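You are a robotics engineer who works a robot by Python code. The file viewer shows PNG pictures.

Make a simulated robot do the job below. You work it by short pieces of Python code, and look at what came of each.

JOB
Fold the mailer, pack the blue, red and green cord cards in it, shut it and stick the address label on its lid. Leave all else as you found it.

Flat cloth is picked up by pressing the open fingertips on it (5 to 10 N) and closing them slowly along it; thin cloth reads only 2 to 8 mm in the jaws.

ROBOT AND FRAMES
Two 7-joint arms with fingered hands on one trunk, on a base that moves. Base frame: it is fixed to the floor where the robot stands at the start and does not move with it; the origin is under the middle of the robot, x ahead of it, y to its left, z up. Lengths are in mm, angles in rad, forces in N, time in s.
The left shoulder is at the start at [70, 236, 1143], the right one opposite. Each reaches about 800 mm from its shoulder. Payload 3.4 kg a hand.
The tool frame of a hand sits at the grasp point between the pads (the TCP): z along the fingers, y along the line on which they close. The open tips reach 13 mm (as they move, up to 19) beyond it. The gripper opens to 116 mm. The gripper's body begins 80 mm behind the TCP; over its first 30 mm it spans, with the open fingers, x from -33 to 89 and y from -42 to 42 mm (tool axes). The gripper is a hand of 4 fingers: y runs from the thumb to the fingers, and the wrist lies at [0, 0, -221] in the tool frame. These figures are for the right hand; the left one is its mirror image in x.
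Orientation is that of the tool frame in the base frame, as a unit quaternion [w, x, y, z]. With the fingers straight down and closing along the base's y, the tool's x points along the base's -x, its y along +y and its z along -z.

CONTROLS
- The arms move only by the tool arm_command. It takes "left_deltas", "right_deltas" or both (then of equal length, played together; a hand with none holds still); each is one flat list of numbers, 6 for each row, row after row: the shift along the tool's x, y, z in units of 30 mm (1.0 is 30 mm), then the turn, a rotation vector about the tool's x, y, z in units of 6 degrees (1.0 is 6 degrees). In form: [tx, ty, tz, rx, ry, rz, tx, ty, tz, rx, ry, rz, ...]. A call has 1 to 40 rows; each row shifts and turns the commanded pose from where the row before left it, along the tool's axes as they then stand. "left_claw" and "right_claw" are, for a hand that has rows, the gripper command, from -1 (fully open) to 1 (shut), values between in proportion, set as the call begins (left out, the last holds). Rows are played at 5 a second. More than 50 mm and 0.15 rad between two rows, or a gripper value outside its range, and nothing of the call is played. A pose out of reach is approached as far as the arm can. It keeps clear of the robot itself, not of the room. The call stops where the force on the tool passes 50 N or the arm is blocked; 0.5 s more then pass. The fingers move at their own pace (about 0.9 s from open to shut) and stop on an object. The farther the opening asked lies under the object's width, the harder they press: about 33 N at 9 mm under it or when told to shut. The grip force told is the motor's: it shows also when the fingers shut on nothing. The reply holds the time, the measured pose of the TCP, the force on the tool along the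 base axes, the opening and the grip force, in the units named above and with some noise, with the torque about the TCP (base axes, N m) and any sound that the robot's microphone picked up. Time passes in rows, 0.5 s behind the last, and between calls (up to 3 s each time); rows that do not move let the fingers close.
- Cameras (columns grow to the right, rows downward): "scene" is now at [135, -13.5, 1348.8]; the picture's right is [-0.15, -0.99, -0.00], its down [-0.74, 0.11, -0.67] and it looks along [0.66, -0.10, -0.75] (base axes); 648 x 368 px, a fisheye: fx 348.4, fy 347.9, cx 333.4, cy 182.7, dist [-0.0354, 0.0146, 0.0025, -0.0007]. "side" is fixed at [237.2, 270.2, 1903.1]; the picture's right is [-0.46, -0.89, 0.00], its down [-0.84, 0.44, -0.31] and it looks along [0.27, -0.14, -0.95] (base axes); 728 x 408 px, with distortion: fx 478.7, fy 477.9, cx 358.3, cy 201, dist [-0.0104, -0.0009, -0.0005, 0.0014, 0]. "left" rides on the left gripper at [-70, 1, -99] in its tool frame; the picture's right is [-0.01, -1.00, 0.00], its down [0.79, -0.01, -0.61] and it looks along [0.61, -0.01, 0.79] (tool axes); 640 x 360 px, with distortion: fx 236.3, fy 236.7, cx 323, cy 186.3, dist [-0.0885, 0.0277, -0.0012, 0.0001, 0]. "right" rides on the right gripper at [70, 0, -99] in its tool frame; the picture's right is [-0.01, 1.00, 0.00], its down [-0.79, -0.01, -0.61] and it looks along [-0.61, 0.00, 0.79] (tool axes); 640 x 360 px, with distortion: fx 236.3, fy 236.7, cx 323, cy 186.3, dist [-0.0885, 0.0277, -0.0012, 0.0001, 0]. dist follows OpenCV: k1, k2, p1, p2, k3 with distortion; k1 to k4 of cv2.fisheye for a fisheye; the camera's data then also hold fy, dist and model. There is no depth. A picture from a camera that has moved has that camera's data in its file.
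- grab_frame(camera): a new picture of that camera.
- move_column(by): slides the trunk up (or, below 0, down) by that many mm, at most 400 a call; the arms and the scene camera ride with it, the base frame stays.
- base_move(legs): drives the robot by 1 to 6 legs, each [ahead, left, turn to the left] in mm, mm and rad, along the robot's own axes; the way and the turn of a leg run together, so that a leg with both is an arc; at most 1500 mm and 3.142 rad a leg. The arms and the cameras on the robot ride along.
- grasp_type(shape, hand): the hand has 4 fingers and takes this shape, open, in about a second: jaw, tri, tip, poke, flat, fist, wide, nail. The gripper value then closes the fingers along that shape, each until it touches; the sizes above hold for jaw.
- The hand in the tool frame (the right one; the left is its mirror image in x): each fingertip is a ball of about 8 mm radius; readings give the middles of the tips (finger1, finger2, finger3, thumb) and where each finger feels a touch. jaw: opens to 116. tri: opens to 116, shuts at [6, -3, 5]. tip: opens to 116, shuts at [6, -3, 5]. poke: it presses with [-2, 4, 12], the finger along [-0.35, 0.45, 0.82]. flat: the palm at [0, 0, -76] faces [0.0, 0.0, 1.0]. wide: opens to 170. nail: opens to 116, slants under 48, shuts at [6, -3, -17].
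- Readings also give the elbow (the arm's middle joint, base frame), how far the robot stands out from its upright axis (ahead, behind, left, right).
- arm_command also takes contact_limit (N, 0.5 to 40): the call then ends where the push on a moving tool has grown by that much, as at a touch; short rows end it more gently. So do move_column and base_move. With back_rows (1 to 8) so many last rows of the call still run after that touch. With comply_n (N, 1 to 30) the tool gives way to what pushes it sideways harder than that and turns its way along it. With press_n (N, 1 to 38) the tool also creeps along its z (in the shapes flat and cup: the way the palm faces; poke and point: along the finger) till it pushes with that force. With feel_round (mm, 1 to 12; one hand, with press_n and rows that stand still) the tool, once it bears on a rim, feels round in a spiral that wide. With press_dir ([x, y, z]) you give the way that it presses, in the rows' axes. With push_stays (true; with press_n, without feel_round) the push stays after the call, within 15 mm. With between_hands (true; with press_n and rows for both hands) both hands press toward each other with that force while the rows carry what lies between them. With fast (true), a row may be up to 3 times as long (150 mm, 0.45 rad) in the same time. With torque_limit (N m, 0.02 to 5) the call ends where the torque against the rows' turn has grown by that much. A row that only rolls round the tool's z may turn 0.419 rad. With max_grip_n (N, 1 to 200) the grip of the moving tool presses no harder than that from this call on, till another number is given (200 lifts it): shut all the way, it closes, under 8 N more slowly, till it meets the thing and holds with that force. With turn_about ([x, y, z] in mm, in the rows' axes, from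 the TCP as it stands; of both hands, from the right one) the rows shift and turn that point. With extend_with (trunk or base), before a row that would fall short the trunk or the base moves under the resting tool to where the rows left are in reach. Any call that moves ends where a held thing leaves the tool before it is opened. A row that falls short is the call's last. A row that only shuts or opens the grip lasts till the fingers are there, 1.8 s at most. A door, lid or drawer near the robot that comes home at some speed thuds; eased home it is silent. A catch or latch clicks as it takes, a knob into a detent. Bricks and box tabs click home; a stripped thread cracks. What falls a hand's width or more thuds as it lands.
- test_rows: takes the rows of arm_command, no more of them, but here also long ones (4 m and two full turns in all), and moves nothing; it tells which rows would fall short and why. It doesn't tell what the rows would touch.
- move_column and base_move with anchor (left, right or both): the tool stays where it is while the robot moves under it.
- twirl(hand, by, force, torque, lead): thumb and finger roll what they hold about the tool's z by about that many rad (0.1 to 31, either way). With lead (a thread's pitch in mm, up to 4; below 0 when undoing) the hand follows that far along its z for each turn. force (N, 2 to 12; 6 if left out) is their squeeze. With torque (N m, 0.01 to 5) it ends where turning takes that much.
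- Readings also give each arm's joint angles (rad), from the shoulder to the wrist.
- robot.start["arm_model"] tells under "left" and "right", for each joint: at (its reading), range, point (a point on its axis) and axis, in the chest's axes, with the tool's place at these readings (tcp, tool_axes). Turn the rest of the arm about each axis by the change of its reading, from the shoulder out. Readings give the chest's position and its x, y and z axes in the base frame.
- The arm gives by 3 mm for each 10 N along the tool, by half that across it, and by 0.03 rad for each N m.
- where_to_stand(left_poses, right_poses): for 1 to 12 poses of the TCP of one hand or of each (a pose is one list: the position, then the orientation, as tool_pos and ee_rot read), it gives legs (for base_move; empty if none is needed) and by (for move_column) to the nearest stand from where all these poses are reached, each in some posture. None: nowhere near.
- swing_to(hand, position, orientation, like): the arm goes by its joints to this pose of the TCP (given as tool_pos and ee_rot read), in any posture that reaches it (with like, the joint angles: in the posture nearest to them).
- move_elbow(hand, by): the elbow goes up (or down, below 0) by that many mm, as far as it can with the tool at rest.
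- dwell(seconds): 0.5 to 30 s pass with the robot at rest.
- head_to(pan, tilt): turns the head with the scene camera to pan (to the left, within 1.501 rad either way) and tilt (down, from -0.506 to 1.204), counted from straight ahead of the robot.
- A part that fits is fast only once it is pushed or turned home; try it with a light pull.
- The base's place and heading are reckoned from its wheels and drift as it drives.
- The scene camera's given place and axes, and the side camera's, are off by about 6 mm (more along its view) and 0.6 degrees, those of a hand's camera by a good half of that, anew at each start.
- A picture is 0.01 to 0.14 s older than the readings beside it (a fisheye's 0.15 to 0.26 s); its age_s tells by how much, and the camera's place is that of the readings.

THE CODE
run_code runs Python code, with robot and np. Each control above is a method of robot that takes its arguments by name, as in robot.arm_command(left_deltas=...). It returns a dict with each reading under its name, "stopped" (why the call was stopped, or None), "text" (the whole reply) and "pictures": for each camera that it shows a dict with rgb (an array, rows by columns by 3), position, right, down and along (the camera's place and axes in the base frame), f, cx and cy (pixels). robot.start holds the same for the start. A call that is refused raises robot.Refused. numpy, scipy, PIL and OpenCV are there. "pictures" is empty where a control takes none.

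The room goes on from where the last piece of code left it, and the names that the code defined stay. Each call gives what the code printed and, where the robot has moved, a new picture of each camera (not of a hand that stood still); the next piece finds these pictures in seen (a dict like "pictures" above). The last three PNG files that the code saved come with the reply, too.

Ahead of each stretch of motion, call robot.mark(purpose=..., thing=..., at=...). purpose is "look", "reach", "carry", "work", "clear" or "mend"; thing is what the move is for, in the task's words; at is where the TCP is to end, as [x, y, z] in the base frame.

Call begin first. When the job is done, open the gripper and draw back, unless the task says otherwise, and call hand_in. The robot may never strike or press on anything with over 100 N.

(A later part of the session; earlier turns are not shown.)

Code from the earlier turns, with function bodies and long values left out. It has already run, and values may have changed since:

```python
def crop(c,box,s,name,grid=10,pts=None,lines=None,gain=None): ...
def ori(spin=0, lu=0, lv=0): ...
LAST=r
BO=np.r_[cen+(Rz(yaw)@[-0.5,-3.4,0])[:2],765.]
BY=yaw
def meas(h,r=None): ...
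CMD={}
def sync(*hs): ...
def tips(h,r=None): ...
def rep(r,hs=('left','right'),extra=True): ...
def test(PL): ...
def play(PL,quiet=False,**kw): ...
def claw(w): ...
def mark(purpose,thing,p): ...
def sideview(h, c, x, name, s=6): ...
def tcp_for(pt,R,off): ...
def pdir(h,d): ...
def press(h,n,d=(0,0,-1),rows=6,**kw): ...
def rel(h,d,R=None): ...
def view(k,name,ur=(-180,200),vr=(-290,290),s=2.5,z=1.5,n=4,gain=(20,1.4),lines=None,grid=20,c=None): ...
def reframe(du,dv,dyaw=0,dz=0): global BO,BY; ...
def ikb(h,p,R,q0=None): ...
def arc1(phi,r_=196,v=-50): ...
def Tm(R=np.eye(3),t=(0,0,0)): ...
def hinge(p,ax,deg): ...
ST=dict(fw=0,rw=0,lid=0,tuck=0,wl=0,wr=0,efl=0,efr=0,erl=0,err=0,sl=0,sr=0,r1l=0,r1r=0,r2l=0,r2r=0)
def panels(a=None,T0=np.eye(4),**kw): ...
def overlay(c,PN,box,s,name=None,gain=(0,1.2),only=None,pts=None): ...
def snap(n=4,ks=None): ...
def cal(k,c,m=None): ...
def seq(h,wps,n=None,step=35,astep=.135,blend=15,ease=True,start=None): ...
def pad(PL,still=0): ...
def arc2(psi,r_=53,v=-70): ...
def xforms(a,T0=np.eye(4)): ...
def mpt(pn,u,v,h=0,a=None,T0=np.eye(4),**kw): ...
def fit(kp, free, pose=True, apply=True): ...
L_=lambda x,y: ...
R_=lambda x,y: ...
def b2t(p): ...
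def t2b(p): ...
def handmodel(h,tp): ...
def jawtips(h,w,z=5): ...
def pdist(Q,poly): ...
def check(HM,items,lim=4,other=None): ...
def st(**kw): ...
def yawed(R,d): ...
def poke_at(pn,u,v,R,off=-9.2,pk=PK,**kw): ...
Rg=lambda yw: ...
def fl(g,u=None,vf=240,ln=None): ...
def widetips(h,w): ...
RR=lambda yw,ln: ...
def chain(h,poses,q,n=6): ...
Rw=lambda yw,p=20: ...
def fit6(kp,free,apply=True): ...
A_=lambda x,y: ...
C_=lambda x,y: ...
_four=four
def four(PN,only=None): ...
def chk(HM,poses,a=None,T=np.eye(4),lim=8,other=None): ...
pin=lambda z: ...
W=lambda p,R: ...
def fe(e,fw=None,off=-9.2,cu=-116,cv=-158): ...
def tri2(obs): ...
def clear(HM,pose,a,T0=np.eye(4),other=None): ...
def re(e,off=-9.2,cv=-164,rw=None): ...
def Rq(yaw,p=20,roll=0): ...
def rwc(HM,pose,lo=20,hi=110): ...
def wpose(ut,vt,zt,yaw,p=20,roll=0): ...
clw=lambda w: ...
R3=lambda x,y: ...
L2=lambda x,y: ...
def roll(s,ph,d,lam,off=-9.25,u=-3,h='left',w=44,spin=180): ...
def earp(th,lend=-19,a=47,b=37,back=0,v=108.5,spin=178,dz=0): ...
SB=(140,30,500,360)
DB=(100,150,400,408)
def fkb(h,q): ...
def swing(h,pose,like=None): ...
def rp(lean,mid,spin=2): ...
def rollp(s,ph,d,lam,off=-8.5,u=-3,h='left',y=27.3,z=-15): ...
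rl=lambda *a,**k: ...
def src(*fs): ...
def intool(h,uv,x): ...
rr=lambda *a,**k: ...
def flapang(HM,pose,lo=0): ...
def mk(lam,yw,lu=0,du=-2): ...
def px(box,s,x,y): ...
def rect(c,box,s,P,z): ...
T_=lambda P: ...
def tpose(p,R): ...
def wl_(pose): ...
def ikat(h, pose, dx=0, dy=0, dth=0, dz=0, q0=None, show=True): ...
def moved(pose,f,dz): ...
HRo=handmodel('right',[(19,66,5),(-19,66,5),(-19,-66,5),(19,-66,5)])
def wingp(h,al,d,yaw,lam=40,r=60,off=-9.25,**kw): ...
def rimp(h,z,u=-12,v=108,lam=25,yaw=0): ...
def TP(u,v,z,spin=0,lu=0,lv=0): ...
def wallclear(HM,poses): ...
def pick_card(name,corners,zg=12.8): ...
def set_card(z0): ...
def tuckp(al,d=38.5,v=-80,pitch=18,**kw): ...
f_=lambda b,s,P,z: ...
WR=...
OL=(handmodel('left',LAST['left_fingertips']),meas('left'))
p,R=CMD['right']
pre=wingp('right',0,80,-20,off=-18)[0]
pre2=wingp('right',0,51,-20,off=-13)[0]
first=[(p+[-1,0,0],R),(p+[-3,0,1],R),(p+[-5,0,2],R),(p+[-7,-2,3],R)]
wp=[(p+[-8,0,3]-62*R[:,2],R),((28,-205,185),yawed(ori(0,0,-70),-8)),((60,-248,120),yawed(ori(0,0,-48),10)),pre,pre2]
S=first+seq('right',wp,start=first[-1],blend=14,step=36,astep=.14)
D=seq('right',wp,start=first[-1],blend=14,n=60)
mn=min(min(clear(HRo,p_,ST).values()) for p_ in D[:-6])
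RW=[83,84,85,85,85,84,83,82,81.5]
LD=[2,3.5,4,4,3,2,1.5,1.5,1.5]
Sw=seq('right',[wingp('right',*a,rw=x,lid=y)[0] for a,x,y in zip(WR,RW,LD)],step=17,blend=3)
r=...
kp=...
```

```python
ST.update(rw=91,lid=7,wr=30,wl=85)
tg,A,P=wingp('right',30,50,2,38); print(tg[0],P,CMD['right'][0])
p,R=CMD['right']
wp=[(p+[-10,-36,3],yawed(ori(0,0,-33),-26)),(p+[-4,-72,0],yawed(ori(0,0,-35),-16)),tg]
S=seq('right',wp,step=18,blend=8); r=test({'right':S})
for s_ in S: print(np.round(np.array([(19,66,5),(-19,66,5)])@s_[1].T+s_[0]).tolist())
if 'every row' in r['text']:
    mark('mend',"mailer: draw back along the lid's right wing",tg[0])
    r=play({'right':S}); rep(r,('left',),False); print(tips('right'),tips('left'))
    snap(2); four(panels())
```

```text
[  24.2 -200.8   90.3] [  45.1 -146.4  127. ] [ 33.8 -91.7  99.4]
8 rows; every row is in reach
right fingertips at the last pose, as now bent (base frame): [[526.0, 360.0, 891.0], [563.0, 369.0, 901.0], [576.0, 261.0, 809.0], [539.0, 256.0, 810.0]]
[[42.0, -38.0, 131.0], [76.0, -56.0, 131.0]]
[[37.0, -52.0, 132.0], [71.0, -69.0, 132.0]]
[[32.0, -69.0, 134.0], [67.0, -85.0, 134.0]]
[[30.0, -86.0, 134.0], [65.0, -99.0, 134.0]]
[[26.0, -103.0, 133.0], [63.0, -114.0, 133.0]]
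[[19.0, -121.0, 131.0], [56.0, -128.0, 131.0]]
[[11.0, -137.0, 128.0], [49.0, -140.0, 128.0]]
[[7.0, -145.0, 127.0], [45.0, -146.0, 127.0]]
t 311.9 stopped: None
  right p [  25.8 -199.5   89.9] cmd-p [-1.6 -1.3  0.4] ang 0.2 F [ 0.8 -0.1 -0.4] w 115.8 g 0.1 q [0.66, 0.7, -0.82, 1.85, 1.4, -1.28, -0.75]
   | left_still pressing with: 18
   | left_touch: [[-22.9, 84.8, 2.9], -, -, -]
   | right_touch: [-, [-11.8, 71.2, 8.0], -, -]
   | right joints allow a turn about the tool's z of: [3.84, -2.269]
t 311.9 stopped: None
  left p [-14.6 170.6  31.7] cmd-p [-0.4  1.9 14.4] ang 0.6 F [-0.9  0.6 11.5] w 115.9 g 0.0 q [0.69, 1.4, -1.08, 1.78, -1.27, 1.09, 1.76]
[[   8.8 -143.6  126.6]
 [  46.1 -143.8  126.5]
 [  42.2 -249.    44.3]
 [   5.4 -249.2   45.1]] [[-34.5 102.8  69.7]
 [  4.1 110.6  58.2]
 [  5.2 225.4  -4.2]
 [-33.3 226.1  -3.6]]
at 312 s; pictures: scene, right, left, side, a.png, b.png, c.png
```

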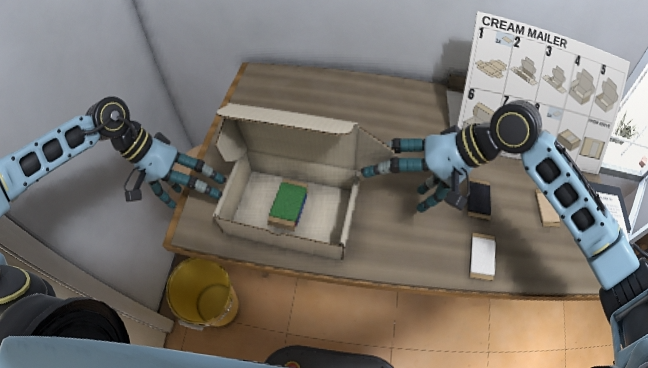

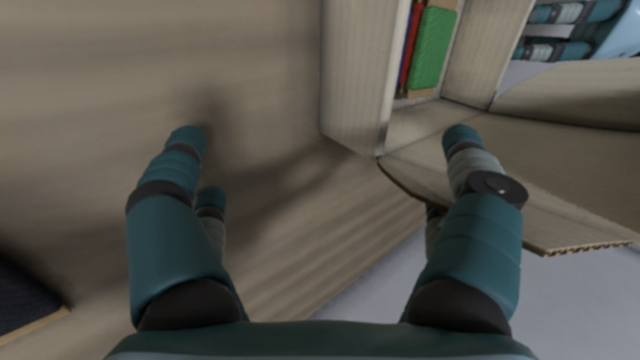

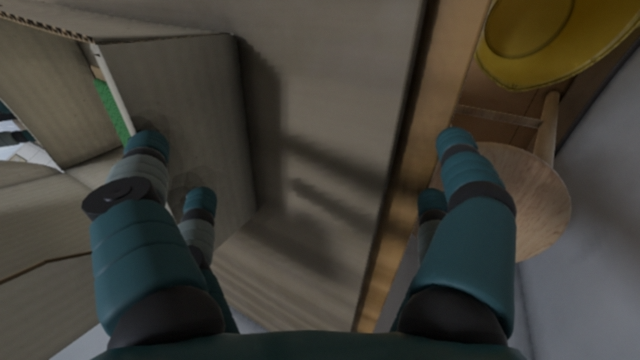

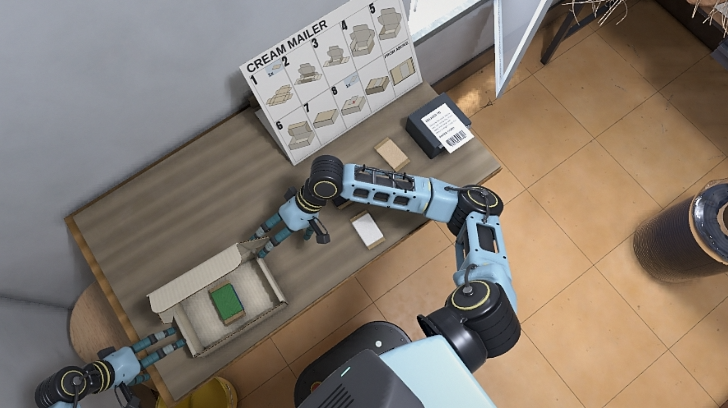

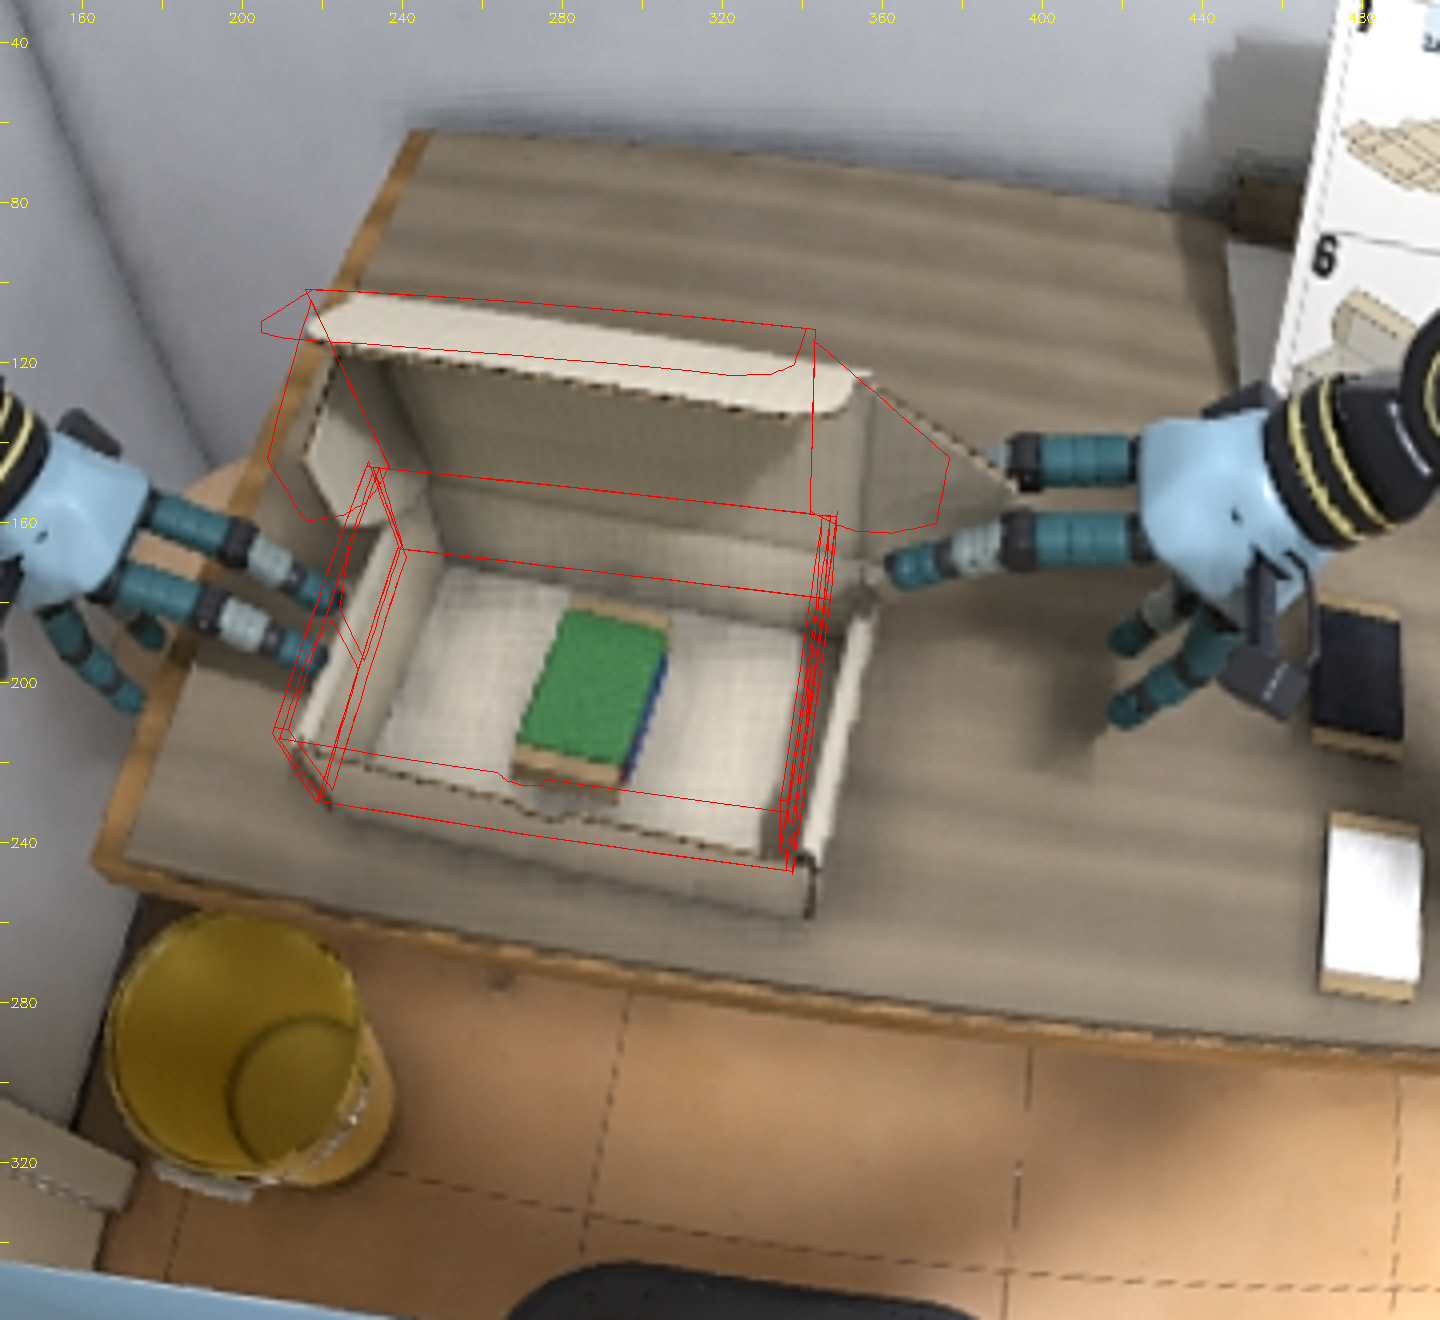

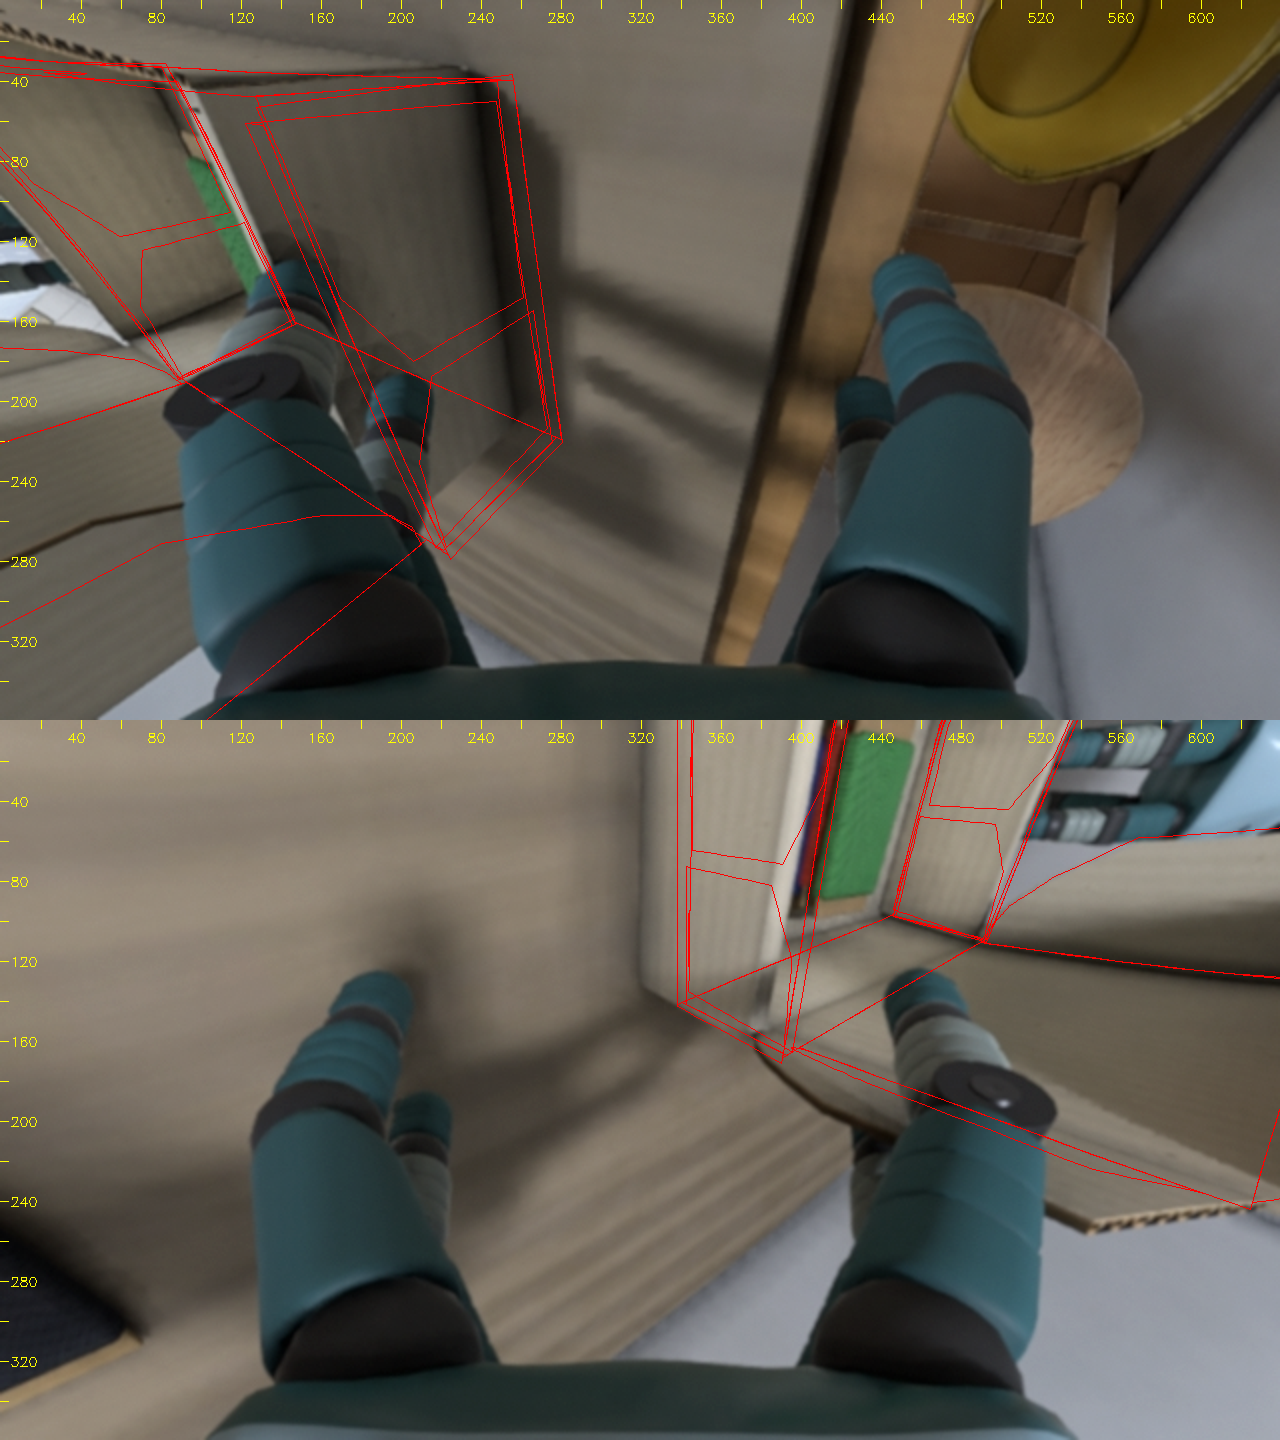

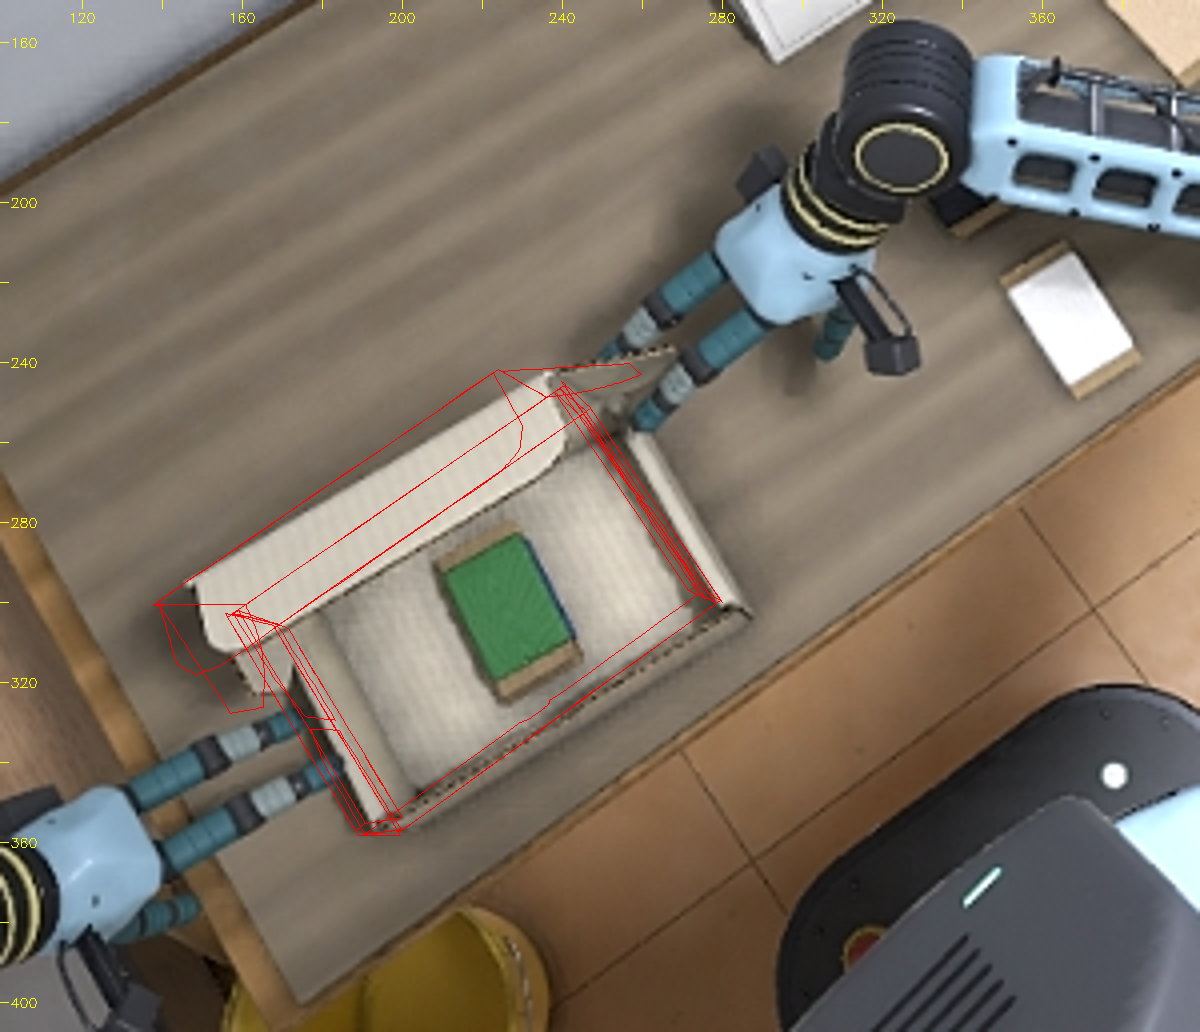

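```python
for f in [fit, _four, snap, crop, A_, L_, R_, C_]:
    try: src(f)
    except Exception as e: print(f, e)
print(SB, DB)
snap(3)
four(panels())
```

```text
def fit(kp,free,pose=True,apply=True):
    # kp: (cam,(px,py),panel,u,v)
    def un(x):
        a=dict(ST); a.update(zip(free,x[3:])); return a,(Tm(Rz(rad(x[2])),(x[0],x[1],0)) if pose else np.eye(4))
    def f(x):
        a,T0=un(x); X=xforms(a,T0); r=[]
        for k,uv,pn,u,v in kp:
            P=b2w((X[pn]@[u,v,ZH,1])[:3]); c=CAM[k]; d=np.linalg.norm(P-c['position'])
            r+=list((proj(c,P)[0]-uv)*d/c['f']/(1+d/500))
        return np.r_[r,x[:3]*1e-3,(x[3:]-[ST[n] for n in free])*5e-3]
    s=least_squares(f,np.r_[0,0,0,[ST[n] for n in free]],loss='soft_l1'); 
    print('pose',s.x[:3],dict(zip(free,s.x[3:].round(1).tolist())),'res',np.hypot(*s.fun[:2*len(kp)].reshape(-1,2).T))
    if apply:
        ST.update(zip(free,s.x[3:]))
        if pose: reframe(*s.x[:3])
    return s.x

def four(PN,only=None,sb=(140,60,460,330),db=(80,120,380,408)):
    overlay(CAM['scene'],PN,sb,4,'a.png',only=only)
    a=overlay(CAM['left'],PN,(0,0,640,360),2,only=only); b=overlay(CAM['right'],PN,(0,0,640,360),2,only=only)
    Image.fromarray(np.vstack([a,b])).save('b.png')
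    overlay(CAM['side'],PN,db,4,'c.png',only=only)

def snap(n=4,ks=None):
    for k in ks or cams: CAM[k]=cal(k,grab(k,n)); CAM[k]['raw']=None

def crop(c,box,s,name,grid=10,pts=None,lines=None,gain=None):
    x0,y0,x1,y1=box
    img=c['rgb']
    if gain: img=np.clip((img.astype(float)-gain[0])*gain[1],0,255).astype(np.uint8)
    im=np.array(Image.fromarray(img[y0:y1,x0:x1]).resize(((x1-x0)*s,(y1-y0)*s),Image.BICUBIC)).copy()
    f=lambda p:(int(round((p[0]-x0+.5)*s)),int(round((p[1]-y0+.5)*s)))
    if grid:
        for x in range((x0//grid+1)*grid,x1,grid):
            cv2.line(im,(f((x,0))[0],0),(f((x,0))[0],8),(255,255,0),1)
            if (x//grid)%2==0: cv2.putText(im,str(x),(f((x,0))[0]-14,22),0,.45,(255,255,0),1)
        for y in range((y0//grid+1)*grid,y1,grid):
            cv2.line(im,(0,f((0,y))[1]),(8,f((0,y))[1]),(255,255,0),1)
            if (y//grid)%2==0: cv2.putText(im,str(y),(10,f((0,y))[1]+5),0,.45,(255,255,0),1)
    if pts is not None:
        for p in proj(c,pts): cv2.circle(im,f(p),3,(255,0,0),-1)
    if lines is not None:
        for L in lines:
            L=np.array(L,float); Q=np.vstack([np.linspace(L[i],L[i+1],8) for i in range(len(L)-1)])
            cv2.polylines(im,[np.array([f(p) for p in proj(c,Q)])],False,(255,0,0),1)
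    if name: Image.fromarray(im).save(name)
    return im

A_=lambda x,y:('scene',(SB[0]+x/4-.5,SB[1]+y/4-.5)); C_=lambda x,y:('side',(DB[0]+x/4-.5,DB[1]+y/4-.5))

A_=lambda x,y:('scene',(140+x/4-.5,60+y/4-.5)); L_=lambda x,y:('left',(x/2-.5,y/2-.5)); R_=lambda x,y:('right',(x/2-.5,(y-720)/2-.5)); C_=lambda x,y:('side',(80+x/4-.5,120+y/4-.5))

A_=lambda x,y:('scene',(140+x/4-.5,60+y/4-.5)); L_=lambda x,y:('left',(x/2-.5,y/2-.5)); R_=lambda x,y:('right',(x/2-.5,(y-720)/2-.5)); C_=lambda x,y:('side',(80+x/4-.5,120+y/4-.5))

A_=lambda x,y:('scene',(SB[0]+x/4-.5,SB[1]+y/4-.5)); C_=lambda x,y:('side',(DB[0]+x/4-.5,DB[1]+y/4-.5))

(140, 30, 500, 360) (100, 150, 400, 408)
at 312 s; pictures: a.png, b.png, c.png
```

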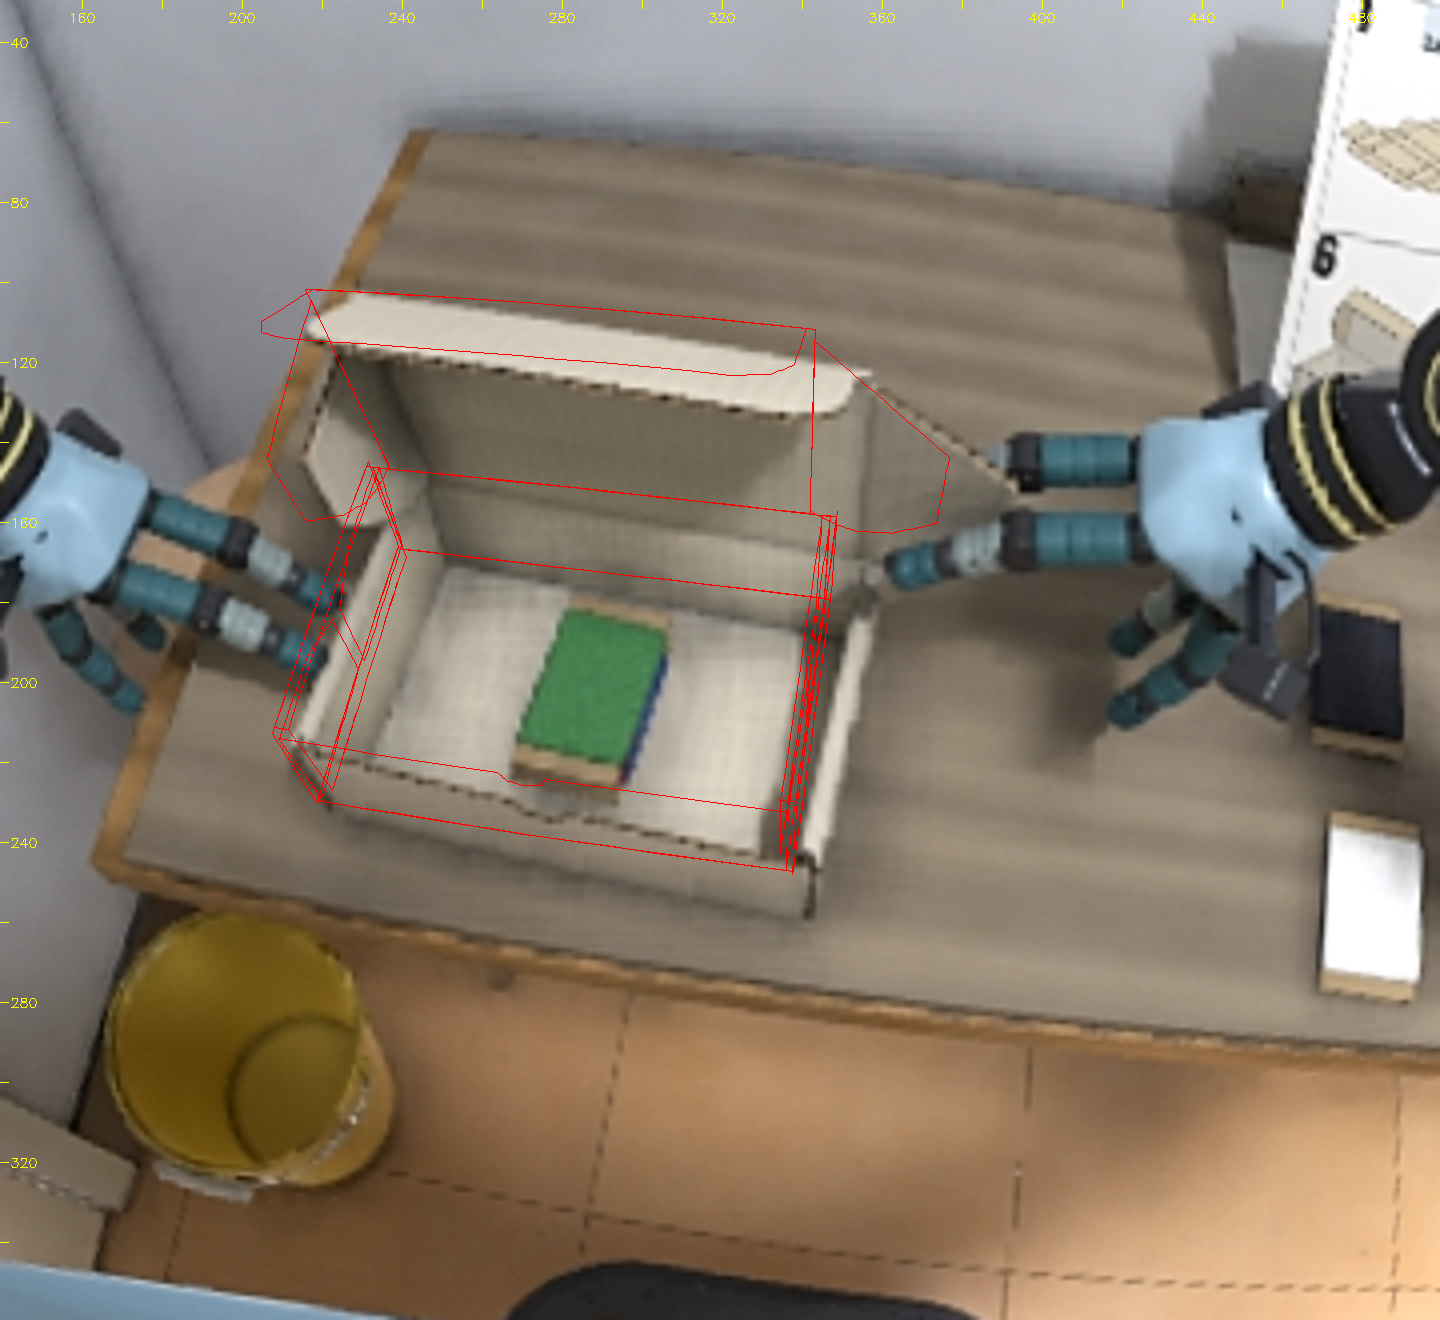

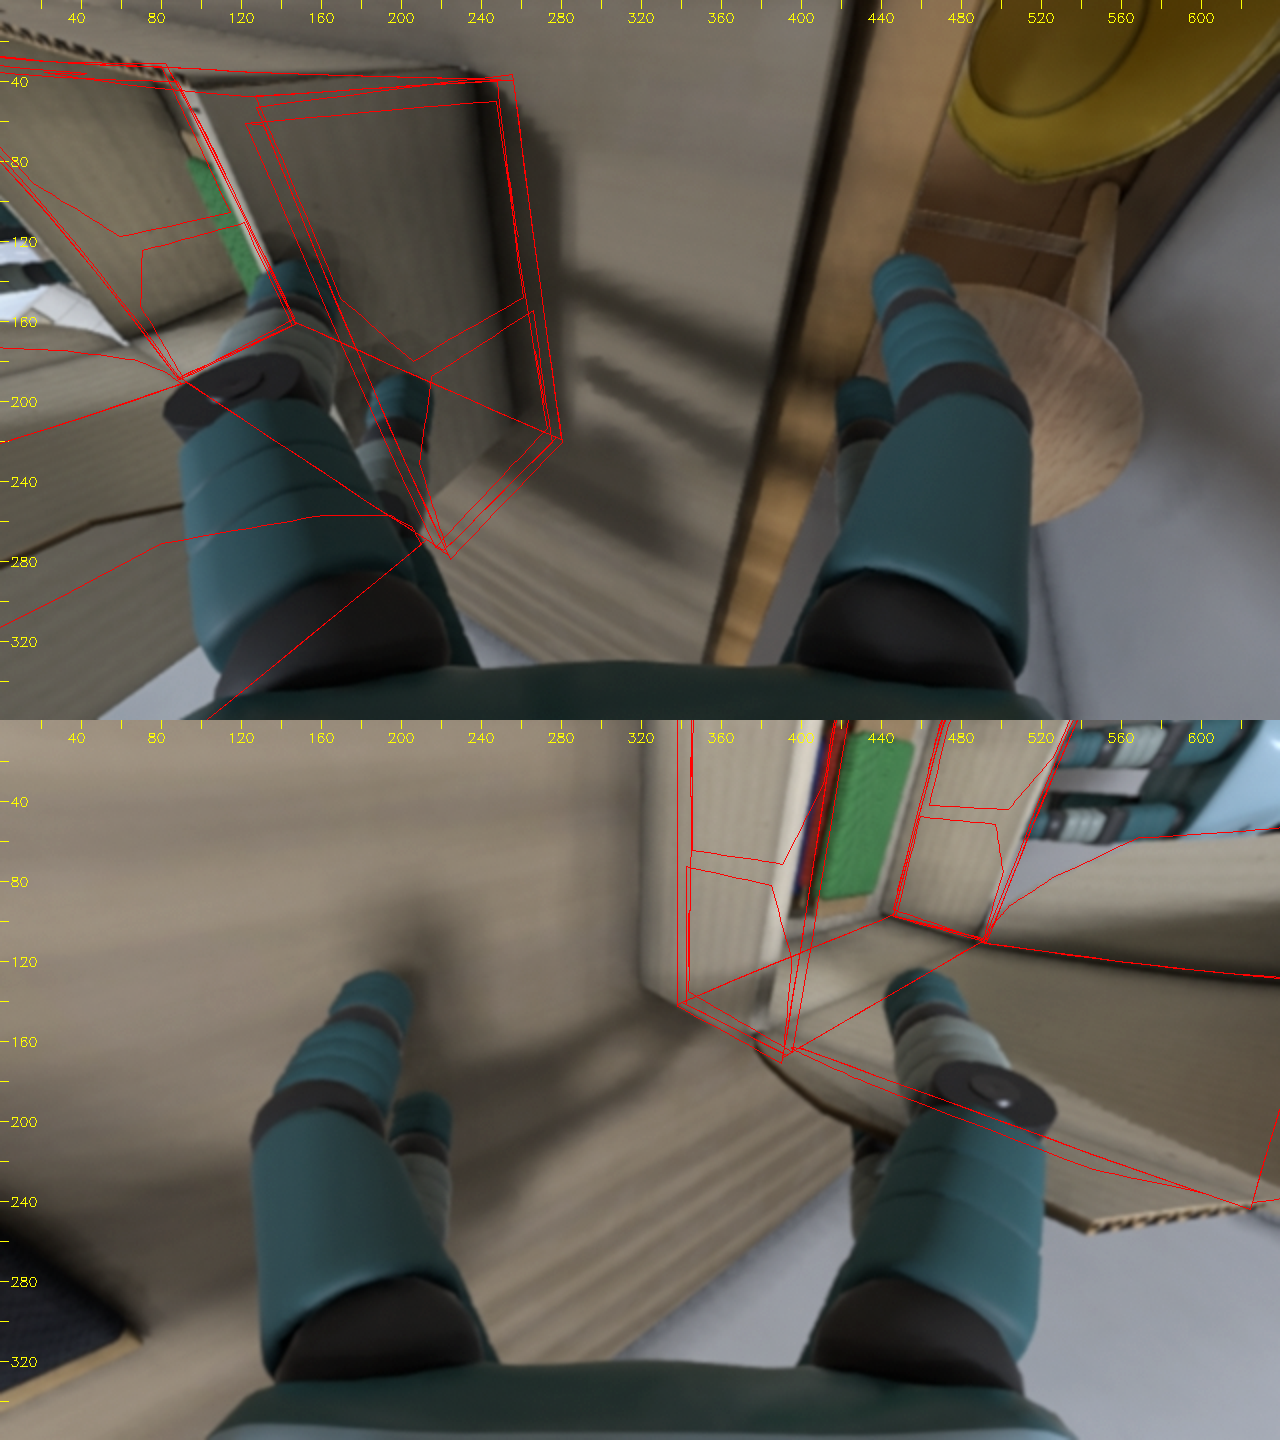

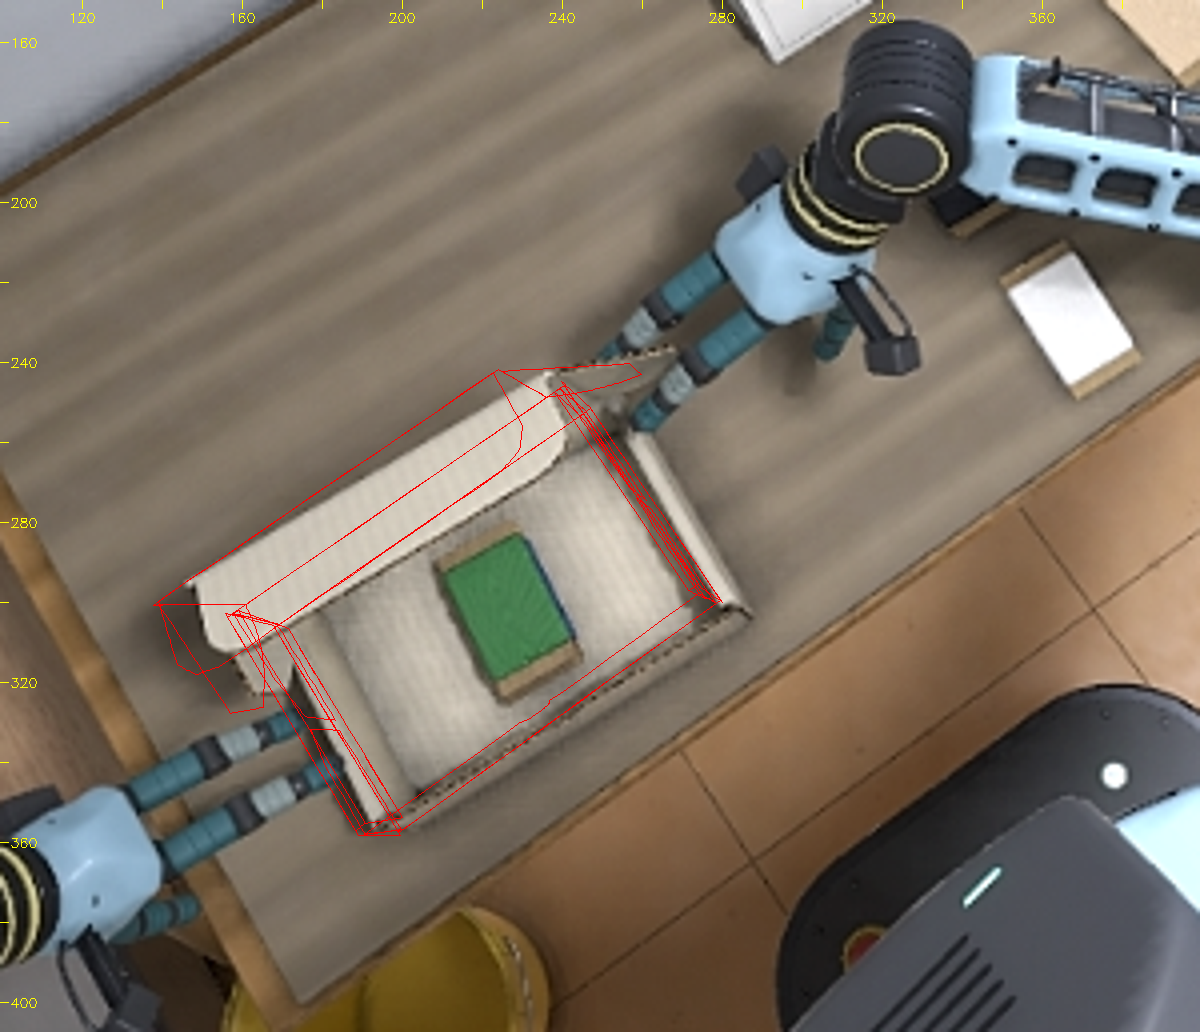

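```python
kp=[A_(296,745)+('fw',-140.5,107.5),A_(812,862)+('fw',-140.5,-107.5),A_(330,808)+('base',-71.5,110.5),A_(812,917)+('base',-71.5,-110.5),
A_(352,293)+('lid',279.5,98.5),A_(868,374)+('lid',279.5,-98.5),A_(1018,492)+('wr',252,-160),A_(304,458)+('wl',252,160),A_(343,524)+('wl',201,160),
C_(377,826)+('fw',-140.5,107.5),C_(728,605)+('fw',-140.5,-107.5),C_(751,617)+('base',-71.5,-110.5),C_(185,584)+('lid',279.5,98.5),C_(551,372)+('lid',279.5,-98.5),C_(677,348)+('wr',252,-160),
R_(644,988)+('base',71.5,-110.5),R_(1088,1229)+('wr',252,-160),L_(466,70)+('base',-71.5,110.5),L_(516,425)+('base',71.5,110.5),
A_(445,566)+('base',71.5,103),A_(865,572)+('rw',140.5,-98.5),L_(130,342)+('rw',140.5,-107.5)][:-1]
x=fit6(kp,['fw','rw','lid','wl','wr'],apply=False)
x=fit(kp,['fw','rw','lid','wl','wr'])
print(ST, T_(BO), np.degrees(BY)-8.33)
four(panels())
sync('left','right')
print(tips('left'),tips('right'))
```

```text
u v yaw pitch roll z [-11.2 -15.7  -4.2   1.1   0.9   1.9] {'fw': 86.0, 'rw': 98.6, 'lid': -3.1, 'wl': 87.3, 'wr': 14.2} res [0.4 0.9 1.1 1.  0.6 1.1 2.3 0.7 1.8 1.  1.2 0.4 1.7 0.6 0.9 2.4 0.6 0.4 1.3 2.  3. ]
pose [-10.9 -16.8  -4.5] {'fw': 88.0, 'rw': 96.1, 'lid': -1.4, 'wl': 86.8, 'wr': 13.9} res [0.9 0.9 1.8 0.4 0.3 1.  2.8 0.9 1.7 1.3 1.1 0.6 1.4 0.2 0.7 2.4 1.2 4.4 3.  1.9 2.9]
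{'fw': np.float64(87.9782715482504), 'rw': np.float64(96.08417700530363), 'lid': np.float64(-1.362387577173506), 'tuck': 52, 'wl': np.float64(86.78452426404839), 'wr': np.float64(13.884928286302335), 'efl': 90, 'efr': 90, 'erl': 90, 'err': 90, 'sl': 90, 'sr': 90, 'r1l': 90, 'r1r': 90, 'r2l': 90, 'r2r': 90} [-51.  41.   0.] -3.9000673723000983
[[-32.9 117.4  69.7]
 [  4.9 128.1  58.2]
 [ -3.  242.7  -4.2]
 [-41.4 240.3  -3.6]] [[  29.6 -124.9  126.6]
 [  66.8 -122.2  126.5]
 [  71.2 -227.3   44.3]
 [  34.5 -230.4   45.1]]
at 312 s; pictures: a.png, b.png, c.png
```

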